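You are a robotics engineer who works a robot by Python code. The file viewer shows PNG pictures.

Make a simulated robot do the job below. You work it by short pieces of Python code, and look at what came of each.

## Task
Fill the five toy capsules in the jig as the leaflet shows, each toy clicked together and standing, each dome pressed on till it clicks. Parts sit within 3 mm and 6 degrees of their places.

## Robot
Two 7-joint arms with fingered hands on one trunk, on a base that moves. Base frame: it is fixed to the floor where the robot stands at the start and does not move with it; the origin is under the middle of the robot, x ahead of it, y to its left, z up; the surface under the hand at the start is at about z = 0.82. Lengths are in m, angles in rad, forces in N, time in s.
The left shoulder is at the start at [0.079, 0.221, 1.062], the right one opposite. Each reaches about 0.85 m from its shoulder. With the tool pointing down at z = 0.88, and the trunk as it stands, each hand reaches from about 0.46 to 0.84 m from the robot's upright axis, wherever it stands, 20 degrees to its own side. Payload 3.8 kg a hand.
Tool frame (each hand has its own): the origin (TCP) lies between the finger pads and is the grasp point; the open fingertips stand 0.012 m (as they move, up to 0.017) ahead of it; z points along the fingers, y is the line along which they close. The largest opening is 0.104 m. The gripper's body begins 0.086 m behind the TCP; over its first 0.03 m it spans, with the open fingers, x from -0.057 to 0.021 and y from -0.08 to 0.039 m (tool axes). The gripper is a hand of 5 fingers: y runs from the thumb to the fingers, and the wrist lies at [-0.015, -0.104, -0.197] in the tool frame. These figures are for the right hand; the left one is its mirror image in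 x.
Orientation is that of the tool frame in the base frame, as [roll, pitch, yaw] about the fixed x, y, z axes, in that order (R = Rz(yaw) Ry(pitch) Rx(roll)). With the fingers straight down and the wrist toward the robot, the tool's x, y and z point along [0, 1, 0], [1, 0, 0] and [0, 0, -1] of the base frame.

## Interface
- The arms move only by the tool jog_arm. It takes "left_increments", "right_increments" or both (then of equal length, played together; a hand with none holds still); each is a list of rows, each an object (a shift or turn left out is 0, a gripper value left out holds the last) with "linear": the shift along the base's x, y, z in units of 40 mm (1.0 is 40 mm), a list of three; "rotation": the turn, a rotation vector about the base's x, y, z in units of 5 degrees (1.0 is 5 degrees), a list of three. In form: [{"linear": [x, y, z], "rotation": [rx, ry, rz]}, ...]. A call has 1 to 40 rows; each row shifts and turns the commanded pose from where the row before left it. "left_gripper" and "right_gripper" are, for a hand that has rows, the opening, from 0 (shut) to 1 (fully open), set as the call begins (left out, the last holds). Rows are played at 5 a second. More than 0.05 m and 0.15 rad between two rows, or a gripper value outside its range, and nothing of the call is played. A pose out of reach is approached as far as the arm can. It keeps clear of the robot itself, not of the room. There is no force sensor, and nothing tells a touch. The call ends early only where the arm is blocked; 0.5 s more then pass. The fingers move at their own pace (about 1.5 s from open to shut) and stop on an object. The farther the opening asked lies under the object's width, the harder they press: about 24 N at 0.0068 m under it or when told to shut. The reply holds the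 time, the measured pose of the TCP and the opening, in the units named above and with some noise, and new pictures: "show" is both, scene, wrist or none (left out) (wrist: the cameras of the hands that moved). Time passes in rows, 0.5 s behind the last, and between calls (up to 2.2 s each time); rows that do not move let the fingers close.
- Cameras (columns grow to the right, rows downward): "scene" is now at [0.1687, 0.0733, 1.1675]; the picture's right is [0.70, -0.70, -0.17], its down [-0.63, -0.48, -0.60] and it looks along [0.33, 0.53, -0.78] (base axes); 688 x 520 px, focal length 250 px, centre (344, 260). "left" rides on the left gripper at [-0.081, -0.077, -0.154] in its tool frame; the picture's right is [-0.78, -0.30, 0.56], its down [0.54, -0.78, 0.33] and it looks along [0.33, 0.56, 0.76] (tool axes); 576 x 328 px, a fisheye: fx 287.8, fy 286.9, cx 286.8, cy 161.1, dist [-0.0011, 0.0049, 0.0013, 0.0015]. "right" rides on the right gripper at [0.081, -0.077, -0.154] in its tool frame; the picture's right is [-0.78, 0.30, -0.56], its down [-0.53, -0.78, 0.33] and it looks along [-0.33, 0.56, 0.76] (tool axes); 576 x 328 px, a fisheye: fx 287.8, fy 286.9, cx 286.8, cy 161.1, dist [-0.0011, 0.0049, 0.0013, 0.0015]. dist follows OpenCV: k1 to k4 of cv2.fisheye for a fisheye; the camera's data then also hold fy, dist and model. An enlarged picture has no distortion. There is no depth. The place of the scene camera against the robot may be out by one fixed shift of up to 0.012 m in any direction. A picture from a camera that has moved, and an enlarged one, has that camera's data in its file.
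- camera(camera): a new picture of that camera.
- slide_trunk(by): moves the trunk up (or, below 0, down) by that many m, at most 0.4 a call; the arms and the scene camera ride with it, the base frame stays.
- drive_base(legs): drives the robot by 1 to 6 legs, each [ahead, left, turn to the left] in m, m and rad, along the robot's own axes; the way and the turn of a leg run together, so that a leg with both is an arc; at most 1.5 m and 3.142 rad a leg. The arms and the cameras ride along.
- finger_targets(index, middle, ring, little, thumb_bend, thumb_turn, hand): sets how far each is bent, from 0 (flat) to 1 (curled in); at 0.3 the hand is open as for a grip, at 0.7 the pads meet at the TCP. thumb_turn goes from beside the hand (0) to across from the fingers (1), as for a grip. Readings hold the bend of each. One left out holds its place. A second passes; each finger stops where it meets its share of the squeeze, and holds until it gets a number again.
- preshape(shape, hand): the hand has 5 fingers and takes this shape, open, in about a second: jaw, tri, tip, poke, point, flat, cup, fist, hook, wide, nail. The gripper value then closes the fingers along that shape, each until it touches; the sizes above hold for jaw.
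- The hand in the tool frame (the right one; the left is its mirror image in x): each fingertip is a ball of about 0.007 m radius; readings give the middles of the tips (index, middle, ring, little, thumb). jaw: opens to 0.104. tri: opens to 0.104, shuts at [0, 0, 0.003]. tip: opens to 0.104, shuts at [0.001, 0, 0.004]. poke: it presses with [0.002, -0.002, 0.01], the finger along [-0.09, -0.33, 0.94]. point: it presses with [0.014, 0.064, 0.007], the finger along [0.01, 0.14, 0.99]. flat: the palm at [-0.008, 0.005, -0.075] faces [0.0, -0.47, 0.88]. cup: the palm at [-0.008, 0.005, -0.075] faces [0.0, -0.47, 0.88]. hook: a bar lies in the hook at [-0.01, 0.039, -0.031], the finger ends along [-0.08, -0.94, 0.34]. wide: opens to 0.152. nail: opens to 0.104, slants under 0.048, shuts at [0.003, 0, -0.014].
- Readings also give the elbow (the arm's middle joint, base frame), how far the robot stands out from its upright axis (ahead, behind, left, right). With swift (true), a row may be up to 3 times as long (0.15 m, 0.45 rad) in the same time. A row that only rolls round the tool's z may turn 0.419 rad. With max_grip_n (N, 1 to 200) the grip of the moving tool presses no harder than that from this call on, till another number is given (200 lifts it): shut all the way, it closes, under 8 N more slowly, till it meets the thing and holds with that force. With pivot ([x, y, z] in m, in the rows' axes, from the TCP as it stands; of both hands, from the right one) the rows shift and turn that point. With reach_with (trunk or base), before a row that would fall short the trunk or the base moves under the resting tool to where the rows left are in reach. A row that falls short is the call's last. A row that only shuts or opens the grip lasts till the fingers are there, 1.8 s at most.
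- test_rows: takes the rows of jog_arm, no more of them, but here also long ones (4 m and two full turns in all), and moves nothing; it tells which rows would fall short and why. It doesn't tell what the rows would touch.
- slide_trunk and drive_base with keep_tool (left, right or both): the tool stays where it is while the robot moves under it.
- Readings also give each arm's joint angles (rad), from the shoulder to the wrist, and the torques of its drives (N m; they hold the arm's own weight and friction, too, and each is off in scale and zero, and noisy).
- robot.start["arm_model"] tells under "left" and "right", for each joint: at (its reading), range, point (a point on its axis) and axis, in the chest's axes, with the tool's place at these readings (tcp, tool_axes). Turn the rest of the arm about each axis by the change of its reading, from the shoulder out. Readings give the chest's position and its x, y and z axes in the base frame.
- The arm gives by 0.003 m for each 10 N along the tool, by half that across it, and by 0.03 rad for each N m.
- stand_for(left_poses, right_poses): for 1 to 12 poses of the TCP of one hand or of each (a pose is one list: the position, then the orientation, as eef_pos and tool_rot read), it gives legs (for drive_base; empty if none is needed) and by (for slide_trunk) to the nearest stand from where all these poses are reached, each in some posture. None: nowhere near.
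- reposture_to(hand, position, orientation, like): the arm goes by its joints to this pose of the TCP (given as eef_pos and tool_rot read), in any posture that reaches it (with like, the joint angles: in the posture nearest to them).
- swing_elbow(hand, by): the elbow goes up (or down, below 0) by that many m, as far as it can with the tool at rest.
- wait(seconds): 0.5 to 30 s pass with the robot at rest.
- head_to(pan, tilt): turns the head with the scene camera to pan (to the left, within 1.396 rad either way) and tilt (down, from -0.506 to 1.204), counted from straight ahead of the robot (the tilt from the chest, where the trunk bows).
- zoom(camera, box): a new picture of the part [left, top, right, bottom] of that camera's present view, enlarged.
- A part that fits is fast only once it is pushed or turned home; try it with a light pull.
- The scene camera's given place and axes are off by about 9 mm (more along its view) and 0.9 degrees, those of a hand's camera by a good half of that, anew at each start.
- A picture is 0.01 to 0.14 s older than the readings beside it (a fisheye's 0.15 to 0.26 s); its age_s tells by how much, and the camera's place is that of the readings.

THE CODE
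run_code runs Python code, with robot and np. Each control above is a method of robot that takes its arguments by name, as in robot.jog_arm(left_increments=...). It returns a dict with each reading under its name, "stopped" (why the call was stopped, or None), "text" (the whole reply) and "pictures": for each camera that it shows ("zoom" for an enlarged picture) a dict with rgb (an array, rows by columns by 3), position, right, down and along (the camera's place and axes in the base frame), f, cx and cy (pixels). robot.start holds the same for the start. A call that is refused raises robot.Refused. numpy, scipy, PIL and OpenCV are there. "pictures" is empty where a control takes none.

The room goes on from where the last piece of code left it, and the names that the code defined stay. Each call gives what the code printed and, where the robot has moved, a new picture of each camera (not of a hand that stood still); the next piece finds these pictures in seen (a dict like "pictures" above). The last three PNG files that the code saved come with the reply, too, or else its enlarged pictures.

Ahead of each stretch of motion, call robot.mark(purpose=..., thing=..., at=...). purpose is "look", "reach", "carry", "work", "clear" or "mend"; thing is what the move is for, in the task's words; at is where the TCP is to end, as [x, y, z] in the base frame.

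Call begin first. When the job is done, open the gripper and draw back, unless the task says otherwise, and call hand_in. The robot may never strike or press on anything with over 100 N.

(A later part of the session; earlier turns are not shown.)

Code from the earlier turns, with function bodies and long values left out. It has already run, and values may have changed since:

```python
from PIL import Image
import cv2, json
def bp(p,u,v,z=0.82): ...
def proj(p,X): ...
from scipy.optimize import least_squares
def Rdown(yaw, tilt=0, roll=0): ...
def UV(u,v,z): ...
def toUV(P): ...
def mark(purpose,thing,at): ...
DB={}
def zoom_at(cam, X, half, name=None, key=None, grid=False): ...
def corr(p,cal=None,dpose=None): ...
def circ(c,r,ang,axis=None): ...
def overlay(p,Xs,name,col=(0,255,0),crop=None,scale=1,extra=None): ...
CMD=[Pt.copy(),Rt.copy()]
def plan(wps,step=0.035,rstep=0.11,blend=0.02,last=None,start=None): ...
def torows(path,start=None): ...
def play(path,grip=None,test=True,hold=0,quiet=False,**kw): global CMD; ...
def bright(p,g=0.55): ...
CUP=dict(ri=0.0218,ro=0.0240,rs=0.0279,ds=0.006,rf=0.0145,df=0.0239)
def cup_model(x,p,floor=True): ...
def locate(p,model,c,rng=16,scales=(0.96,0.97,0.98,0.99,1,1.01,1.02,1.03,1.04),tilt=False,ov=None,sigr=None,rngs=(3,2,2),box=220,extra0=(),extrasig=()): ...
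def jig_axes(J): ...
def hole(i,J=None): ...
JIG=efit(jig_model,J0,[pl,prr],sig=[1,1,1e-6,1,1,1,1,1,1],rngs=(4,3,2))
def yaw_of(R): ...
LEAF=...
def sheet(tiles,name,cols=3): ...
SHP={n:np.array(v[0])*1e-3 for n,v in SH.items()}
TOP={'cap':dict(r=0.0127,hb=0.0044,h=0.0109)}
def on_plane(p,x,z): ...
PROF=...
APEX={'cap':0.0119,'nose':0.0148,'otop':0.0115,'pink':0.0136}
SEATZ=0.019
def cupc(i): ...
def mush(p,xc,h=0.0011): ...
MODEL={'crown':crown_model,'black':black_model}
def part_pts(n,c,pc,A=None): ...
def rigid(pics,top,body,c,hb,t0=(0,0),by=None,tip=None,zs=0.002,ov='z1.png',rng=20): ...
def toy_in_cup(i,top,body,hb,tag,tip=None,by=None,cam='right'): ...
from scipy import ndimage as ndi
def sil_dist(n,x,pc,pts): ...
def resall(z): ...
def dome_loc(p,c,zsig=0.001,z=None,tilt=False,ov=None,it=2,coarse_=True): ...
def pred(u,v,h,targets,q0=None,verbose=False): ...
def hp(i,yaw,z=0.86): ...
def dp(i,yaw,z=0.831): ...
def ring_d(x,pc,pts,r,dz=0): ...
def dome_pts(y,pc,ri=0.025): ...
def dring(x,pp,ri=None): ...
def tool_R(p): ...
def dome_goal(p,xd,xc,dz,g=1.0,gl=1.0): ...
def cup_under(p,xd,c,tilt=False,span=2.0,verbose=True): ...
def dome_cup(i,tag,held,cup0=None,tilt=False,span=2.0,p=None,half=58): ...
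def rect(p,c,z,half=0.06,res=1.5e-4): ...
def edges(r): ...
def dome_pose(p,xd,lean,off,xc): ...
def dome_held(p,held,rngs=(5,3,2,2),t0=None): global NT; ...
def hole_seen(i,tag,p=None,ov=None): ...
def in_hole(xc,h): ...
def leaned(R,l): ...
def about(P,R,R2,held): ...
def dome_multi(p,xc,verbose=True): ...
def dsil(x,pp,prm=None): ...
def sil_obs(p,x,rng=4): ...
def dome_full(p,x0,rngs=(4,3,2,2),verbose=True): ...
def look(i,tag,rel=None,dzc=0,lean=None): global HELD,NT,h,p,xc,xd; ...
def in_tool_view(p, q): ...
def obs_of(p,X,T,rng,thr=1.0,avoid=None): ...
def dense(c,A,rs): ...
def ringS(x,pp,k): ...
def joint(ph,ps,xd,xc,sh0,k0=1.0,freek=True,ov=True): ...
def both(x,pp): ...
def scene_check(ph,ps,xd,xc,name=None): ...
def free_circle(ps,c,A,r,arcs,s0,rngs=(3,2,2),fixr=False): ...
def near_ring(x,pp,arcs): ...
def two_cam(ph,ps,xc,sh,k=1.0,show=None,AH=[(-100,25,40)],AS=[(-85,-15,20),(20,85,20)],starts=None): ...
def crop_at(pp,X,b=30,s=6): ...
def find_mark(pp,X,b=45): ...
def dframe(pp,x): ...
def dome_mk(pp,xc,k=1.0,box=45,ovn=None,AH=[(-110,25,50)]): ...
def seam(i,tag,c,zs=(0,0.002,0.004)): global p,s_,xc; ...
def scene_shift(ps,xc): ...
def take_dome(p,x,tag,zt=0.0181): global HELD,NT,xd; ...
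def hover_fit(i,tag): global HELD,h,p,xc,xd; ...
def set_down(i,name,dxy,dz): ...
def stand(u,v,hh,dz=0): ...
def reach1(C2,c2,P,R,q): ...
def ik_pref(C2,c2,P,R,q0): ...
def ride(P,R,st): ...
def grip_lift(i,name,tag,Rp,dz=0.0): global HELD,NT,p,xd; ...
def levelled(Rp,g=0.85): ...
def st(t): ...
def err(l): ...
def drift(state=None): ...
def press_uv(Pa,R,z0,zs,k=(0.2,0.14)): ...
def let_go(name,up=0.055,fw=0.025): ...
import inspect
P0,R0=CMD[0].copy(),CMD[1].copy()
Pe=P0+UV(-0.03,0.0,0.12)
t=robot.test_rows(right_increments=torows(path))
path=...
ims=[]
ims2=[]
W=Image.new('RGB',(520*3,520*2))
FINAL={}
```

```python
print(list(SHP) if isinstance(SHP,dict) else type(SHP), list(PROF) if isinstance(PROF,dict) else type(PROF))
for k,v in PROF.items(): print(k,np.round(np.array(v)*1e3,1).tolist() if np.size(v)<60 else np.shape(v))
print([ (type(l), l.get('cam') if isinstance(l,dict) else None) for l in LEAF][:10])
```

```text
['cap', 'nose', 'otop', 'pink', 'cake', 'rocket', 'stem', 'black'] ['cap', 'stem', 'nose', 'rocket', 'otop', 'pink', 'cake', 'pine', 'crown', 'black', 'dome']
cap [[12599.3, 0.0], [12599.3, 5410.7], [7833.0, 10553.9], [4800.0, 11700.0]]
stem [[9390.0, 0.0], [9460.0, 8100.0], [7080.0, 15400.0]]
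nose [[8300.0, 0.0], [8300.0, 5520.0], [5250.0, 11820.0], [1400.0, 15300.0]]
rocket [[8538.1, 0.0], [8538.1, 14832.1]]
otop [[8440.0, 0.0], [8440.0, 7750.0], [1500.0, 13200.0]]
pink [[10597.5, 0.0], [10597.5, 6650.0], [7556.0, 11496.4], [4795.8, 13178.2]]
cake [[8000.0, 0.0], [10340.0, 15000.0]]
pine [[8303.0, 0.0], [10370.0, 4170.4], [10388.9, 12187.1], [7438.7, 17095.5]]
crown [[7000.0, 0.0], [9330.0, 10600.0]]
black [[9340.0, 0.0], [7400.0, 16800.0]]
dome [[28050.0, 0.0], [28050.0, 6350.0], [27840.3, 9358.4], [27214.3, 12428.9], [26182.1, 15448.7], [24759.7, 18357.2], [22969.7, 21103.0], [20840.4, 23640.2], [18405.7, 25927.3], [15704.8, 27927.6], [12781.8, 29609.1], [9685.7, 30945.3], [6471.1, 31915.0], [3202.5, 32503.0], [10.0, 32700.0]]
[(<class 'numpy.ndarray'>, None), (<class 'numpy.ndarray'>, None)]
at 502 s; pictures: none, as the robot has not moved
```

```python
TOYS=[('cap','stem',0.0154),('nose','rocket',0.0150),('crown','pine',0.0182),('pink','cake',0.0150),('otop','black',0.0168)]
tiles=[]
for i,(top,body,hb) in enumerate(TOYS):
    rays=[]
    for key in ('fs%d'%i,'fr%d'%i):
        p_=DB[key]
        try:
            xc=locate(p_,lambda x,pp:cup_model(x,pp,False),cupc(i),rng=60 if key[1]=='s' else 30,tilt=False,rngs=(5,4,3,2,2),ov=None,box=250)
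            xc=np.r_[xc[:3],0,0]
            xc=cup_under(p_,np.r_[xc[:3]+[0,0,0.05],0,0],xc[:3],False,span=1.0)
            c=xc[:3]+np.array([0,0,hb-CUP['df']])
            x=rigid([p_],top,body,c,hb,by=top,zs=0.0001,rng=30,ov=None); T_=on_plane(p_,x,c[2])
            print('  ==>',i,key,top,'- cup axis',(toUV(T_-c)*1e3).round(2)[:2])
            pc=corr(p_); o=pc['position']-xc[:3]; d=x[:3]-pc['position']; rays.append((o,d/np.linalg.norm(d)))
            # overlay of the ideal, centred toy
            Wa=np.vstack([part_pts(n,cc,pc,np.eye(3))[0]+cc for n,cc in ((top,c),(body,c-[0,0,hb]))]+[cup_model(xc,pc,False)[0]])
            uv=proj(pc,Wa); mid=(uv.max(0)+uv.min(0))/2; b=int(np.ptp(uv,axis=0).max()*0.55)+5
            tiles.append(cv2.resize(overlay(bright(p_,0.7),Wa,None,col=(255,255,0),crop=(int(mid[0]-b),int(mid[1]-b),int(mid[0]-b)+2*b,int(mid[1]-b)+2*b),scale=480/(2*b)),(480,480)))
        except Exception as e: print(i,key,'err',repr(e))
    if len(rays)==2:
        A_=sum(np.eye(3)-np.outer(d,d) for o,d in rays); b_=sum((np.eye(3)-np.outer(d,d))@o for o,d in rays)
        print('TRI',top,(toUV(np.linalg.solve(A_,b_))*1e3).round(1),'expected z',round((hb-CUP['df'])*1e3,1))
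sheet(tiles,'a.png',4)
```

```text
score 0.91 in 128/180 uv [0.3413 0.5431 0.8537]
cup in 105/180 uv [0.3414 0.5431 0.8536] tool [-208.37  256.55  235.6 ] lean [-0. -0.]
cap uv [0.3409 0.5448 0.8454] tool  lean uv [-2.9  3.2] pts [0, 8] med 0.28
  ==> 0 fs0 cap - cup axis [-0.49  1.76]
score 0.74 in 108/180 uv [0.3407 0.542  0.8583] tool [299.4  18.8 130.6]
cup in 95/180 uv [0.3406 0.542  0.8583] tool [299.39  18.73 130.59] lean [-0. -0.]
cap uv [0.3313 0.5372 0.8502] tool [294.2   9.6 138.7] lean uv [1.1 5.8] pts [20, 4] med 0.5
  ==> 0 fr0 cap - cup axis [-9.28 -4.75]
TRI cap [-5.2 -0.3 -8.9] expected z -8.2
score 0.89 in 127/180 uv [0.3413 0.4665 0.8534]
cup in 106/180 uv [0.3413 0.4666 0.8535] tool [-270.08  260.87  190.56] lean [-0. -0.]
nose uv [0.3433 0.4674 0.8449] tool  lean uv [-6.3  1.8] pts [37, 36] med 0.39
  ==> 1 fs1 nose - cup axis [2.09 0.83]
score 0.90 in 159/180 uv [0.3409 0.4658 0.8576] tool [223.3  22.  130.9]
cup in 144/180 uv [0.3409 0.4658 0.8576] tool [223.28  21.97 130.91] lean [-0. -0.]
nose uv [0.3419 0.4678 0.849 ] tool [225.2  22.9 139.5] lean uv [-1.2 -2.9] pts [42, 30] med 0.26
  ==> 1 fr1 nose - cup axis [1.03 1.96]
TRI nose [ 0.5  1.2 -6.8] expected z -8.6
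score 0.93 in 139/180 uv [0.3429 0.3914 0.8527]
cup in 120/180 uv [0.3429 0.3914 0.8527] tool [-331.16  266.81  147.11] lean [-0. -0.]
crown uv [0.3441 0.392  0.8473] tool  lean uv [-1.1 -0.8] pts [50, 5] med 0.33
  ==> 2 fs2 crown - cup axis [1.19 0.59]
score 0.88 in 146/180 uv [0.3423 0.3911 0.8569] tool [148.7  26.3 131.3]
cup in 132/180 uv [0.3423 0.3911 0.8569] tool [148.71  26.3  131.23] lean [-0. -0.]
crown uv [0.343  0.3924 0.8515] tool [150.   26.9 136.6] lean uv [-2.  -1.1] pts [52, 0] med 0.28
  ==> 2 fr2 crown - cup axis [0.74 1.33]
TRI crown [ 0.3  1.  -4.3] expected z -5.4
score 0.89 in 136/180 uv [0.3409 0.3157 0.8523]
cup in 123/180 uv [0.3408 0.3158 0.8524] tool [-392.15  269.16  102.44] lean [-0. -0.]
pink uv [0.3438 0.315  0.8438] tool  lean uv [-2.9  0.9] pts [88, 13] med 0.59
  ==> 3 fs3 pink - cup axis [ 2.99 -0.74]
score 0.76 in 154/180 uv [0.3402 0.3154 0.857 ] tool [ 72.9  27.2 130.8]
cup in 130/180 uv [0.3402 0.3154 0.857 ] tool [ 72.95  27.17 130.73] lean [-0. -0.]
pink uv [0.3424 0.3154 0.8484] tool [ 73.   29.3 139.3] lean uv [0.  0.2] pts [84, 14] med 0.54
  ==> 3 fr3 pink - cup axis [ 2.24 -0.  ]
TRI pink [ 1.7  0.1 -7.1] expected z -8.6
score 0.88 in 127/180 uv [0.3438 0.2401 0.8508]
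cup in 115/180 uv [0.3438 0.2401 0.8509] tool [-454.11  276.34   59.45] lean [-0. -0.]
otop uv [0.3442 0.2398 0.8441] tool  lean uv [ 1.3 -2.2] pts [106, 73] med 0.52
  ==> 4 fs4 otop - cup axis [ 0.39 -0.3 ]
score 0.78 in 153/180 uv [0.3421 0.2405 0.8563] tool [ -1.8  32.  131.1]
cup in 136/180 uv [0.3421 0.2405 0.8563] tool [ -1.82  32.02 131.03] lean [-0. -0.]
otop uv [0.3429 0.2398 0.8496] tool [ -2.5  32.8 137.8] lean uv [ 0.4 -0.6] pts [117, 70] med 0.42
  ==> 4 fr4 otop - cup axis [ 0.77 -0.67]
TRI otop [ 1.1 -0.9 -7.6] expected z -6.8
at 502 s; pictures: a.png
```

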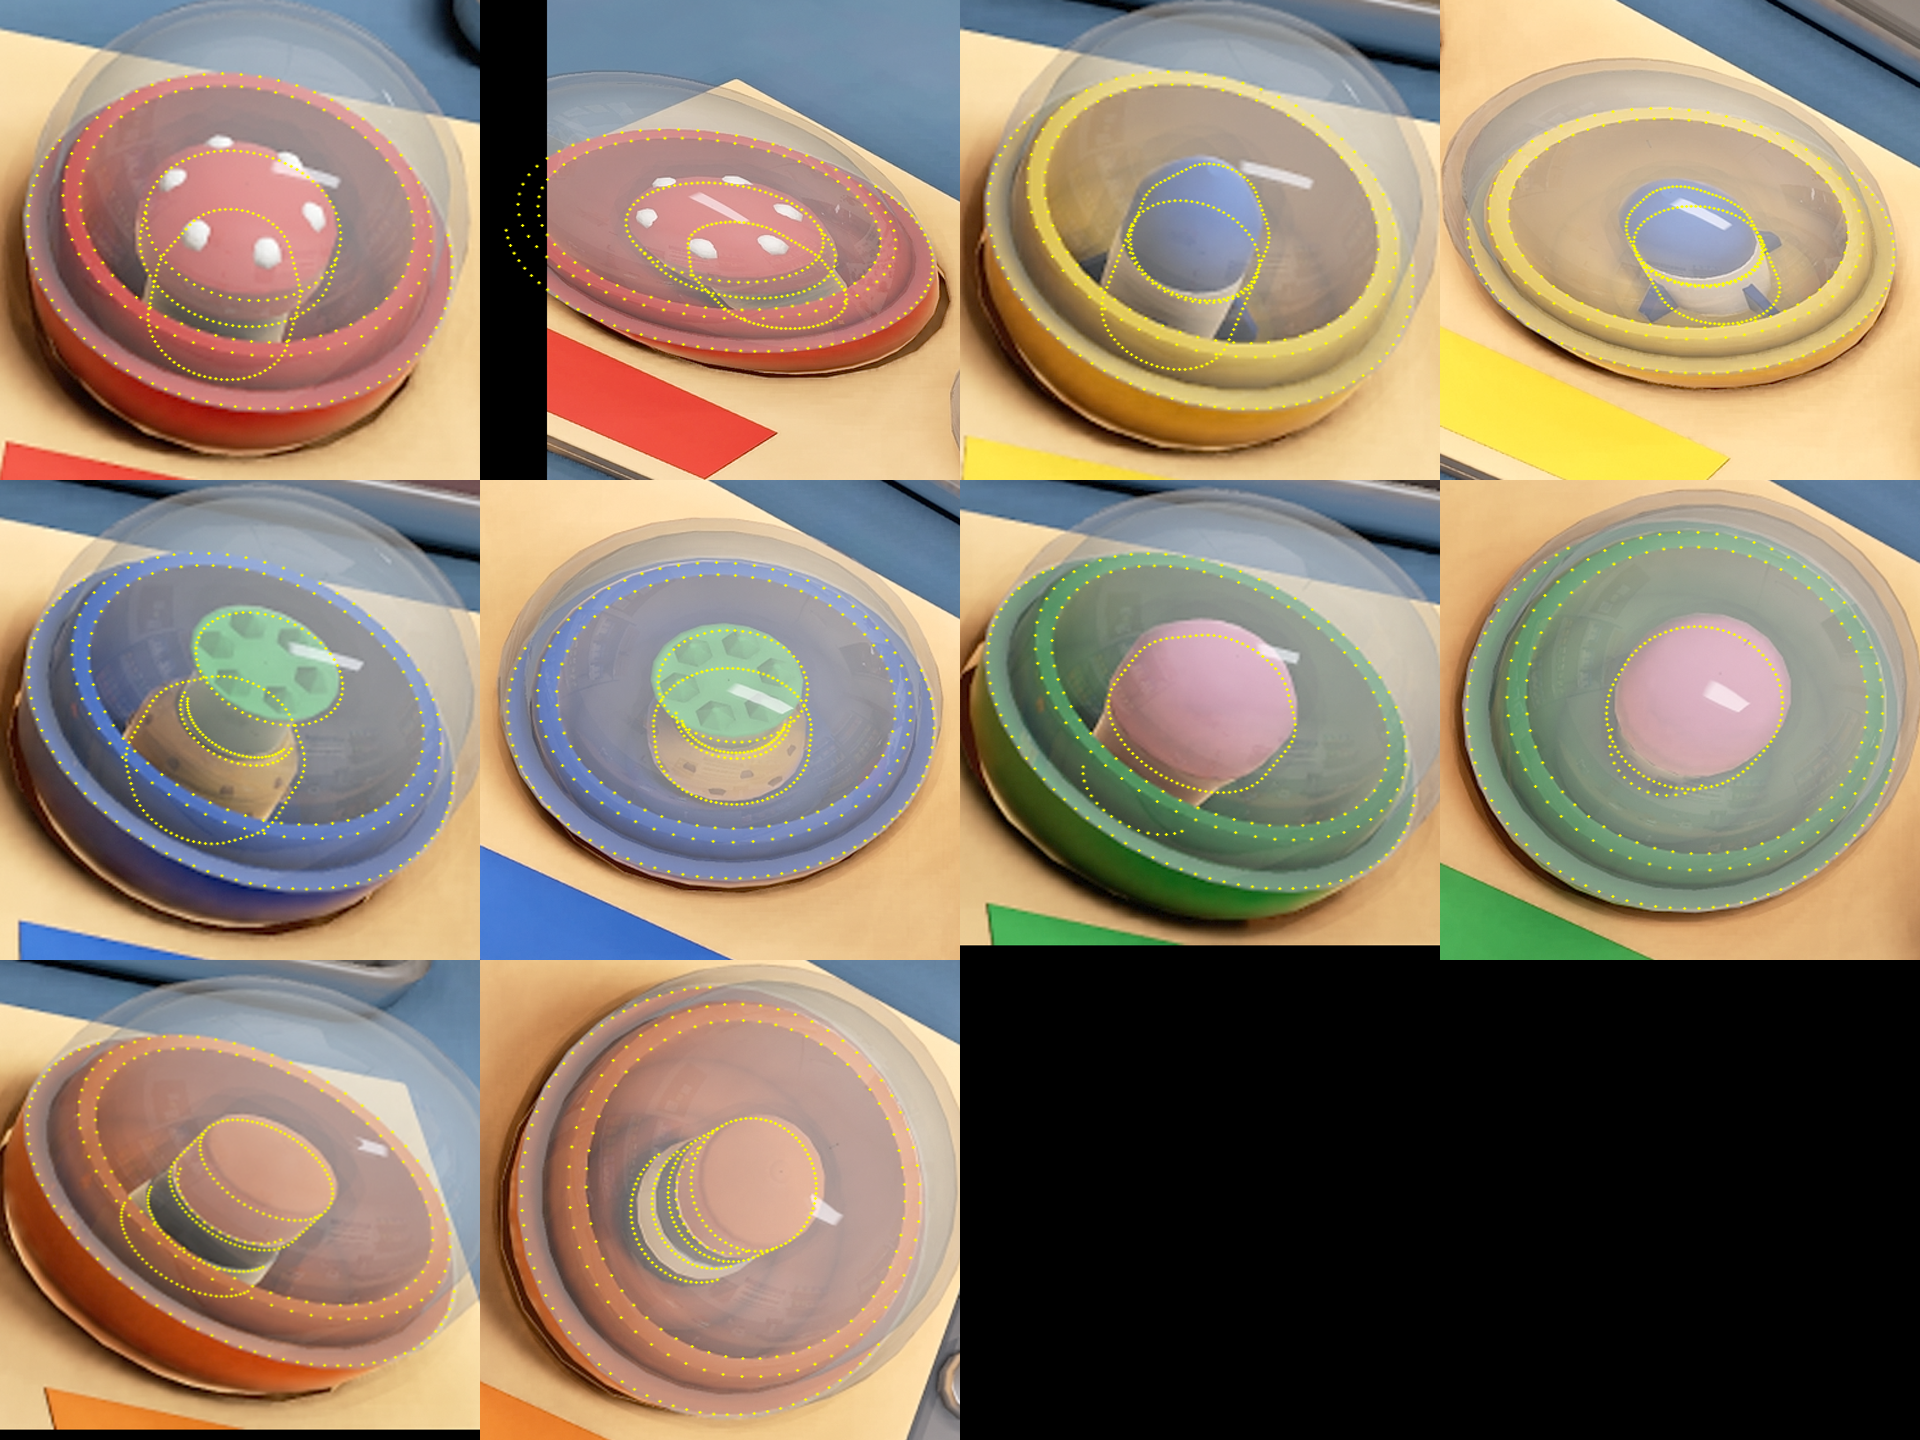

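```python
for key in ('fs0','fr0'):
    p_=DB[key]
    xc=locate(p_,lambda x,pp:cup_model(x,pp,False),cupc(0),rng=60 if key[1]=='s' else 30,tilt=False,rngs=(5,4,3,2,2),ov=None,box=250)
    try: mush(p_,xc)
    except Exception as e: print(key,repr(e))
print(list(DB)[:40])
z=robot.zoom(camera='scene',box=[540,110,688,250])['pictures']['zoom']; Image.fromarray(z['rgb']).save('a.png')
z=robot.zoom(camera='right',box=[340,0,500,140])['pictures']['zoom']; Image.fromarray(z['rgb']).save('b.png')
z=robot.zoom(camera='scene',box=[340,170,600,366])['pictures']['zoom']; Image.fromarray(z['rgb']).resize((1032,780),Image.BICUBIC).save('c.png')
```

```text
score 0.91 in 128/180 uv [0.3413 0.5431 0.8537]
dots 1 centre [ 0.27 -0.24] r [9.3] spin 18.2
score 0.74 in 108/180 uv [0.3407 0.542  0.8583] tool [299.4  18.8 130.6]
fr0 ValueError('operands could not be broadcast together with shapes (0,) (2,) ')
['s2_ocup', 's2_toys', 's2_far', 'r2_ocup', 'r2_toys', 'r2_far', 'r3_ocup', 'r3_idx', 'r3_th', 'r3_far', 's3_jigL', 's3_jigR', 'r3_corner', 's3_corner', 's3_right', 'r0_far', 'r1', 'r4_ocup', 's4_ocup', 'r4_left', 'r4_far', 'r5_ocup', 's5_ocup', 'r5_left', 'r5_far', 'r5_idx', 'r5_th', 'r5_dome', 'r6_held', 'r7_hole', 's7_hole', 'r7_wide', 'r7_held', 'r7_green', 's7_L', 'r8_wide', 'r8_hole', 'r8_held', 's8_hole', 'r9_wide']
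at 502 s; pictures: a.png, b.png, c.png
```

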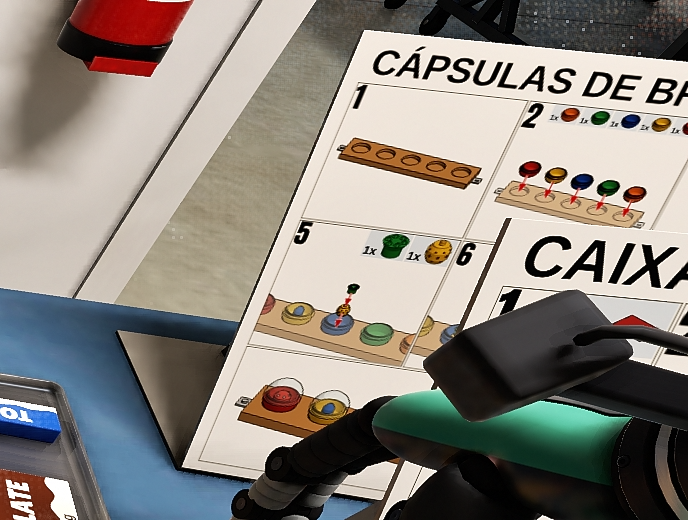

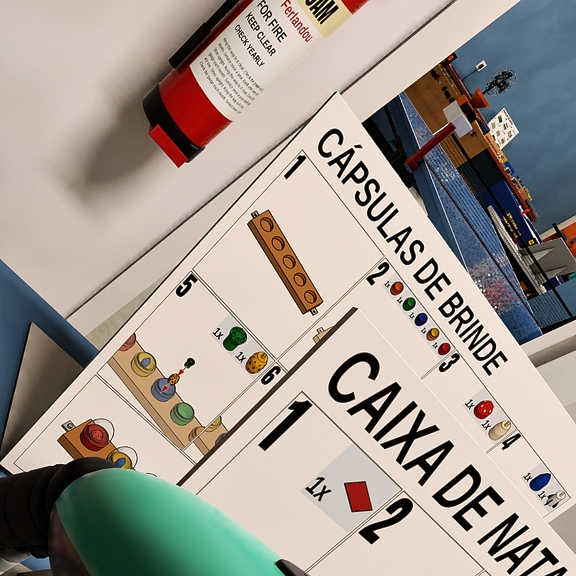

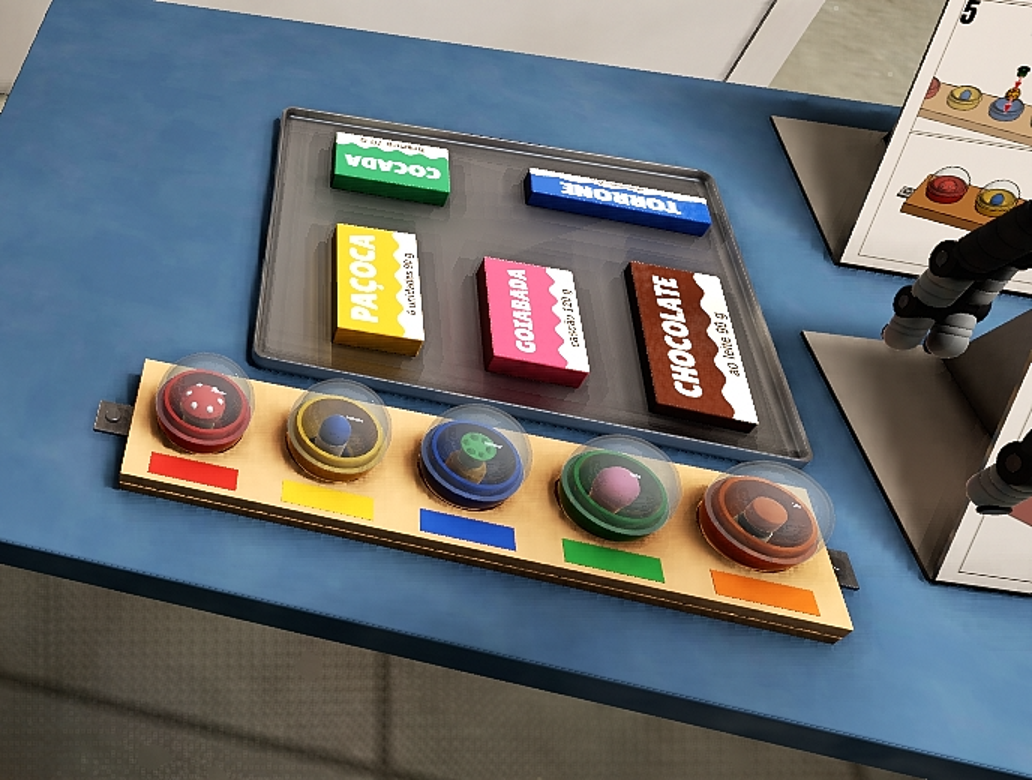

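```python
for key in ('fs0','fr0'):
    p_=DB[key]; pc=corr(p_)
    xc=locate(p_,lambda x,pp:cup_model(x,pp,False),cupc(0),rng=60 if key[1]=='s' else 30,tilt=False,rngs=(5,4,3,2,2),ov=None,box=250)
    g=ndi.gaussian_filter(p_['rgb'][:,:,1].astype(float),1)
    ring=proj(pc,circ(xc[:3]+[0,0,0.0011],0.014,np.linspace(0,2*np.pi,60))[0]); M_=np.zeros(g.shape,np.uint8); cv2.fillPoly(M_,[ring.astype(np.int32)],1)
    thr=(np.median(g[M_>0])+np.percentile(g[M_>0],99))/2
    lab,n=ndi.label((g>thr)&(M_>0)); Q_=[]
    for k in range(1,n+1):
        yy,xx=np.nonzero(lab==k)
        if len(yy)<25: continue
        q_=toUV(bp(pc,xx.mean(),yy.mean(),xc[2]+0.0011)-xc[:3])[:2]*1e3
        print(key,len(yy),q_.round(1),np.linalg.norm(q_).round(1),'size',np.ptp(xx),np.ptp(yy))
        if max(np.ptp(xx),np.ptp(yy))<30 and np.linalg.norm(q_)>6: Q_.append(q_)
    Q_=np.array(Q_); s_=least_squares(lambda x:np.r_[np.linalg.norm(Q_-x[:2],axis=1)-x[2],(x[2]-9.3)],[0,0,9.3],loss='soft_l1',f_scale=0.3).x
    print(key,'dots',len(Q_),'centre',s_.round(2))
```

```text
score 0.91 in 128/180 uv [0.3413 0.5431 0.8537]
fs0 107 [9.9 4.8] 11.0 size 16 7
fs0 440 [ 7.9 -5.8] 9.8 size 45 24
fs0 138 [2.3 9.8] 10.1 size 13 11
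fs0 213 [ 0.7 -8.5] 8.5 size 15 19
fs0 228 [-6.1  5.7] 8.4 size 16 18
fs0 285 [-6.9 -3.3] 7.7 size 17 19
fs0 dots 5 centre [1.59 0.66 9.27]
score 0.74 in 108/180 uv [0.3407 0.542  0.8583] tool [299.4  18.8 130.6]
fr0 99 [9.8 5.1] 11.0 size 21 6
fr0 99 [ 2.1 10.3] 10.5 size 16 6
fr0 274 [2.6 2. ] 3.3 size 43 23
fr0 164 [ 9.  -4.3] 10.0 size 21 11
fr0 156 [-6.3  6.1] 8.7 size 15 12
fr0 249 [ 0.7 -8.4] 8.4 size 23 14
fr0 243 [-6.9 -3.3] 7.6 size 21 14
fr0 dots 6 centre [1.43 0.96 9.32]
at 502 s; pictures: none, as the robot has not moved
```

Request:
hand_in()

```text
Handed in.
```

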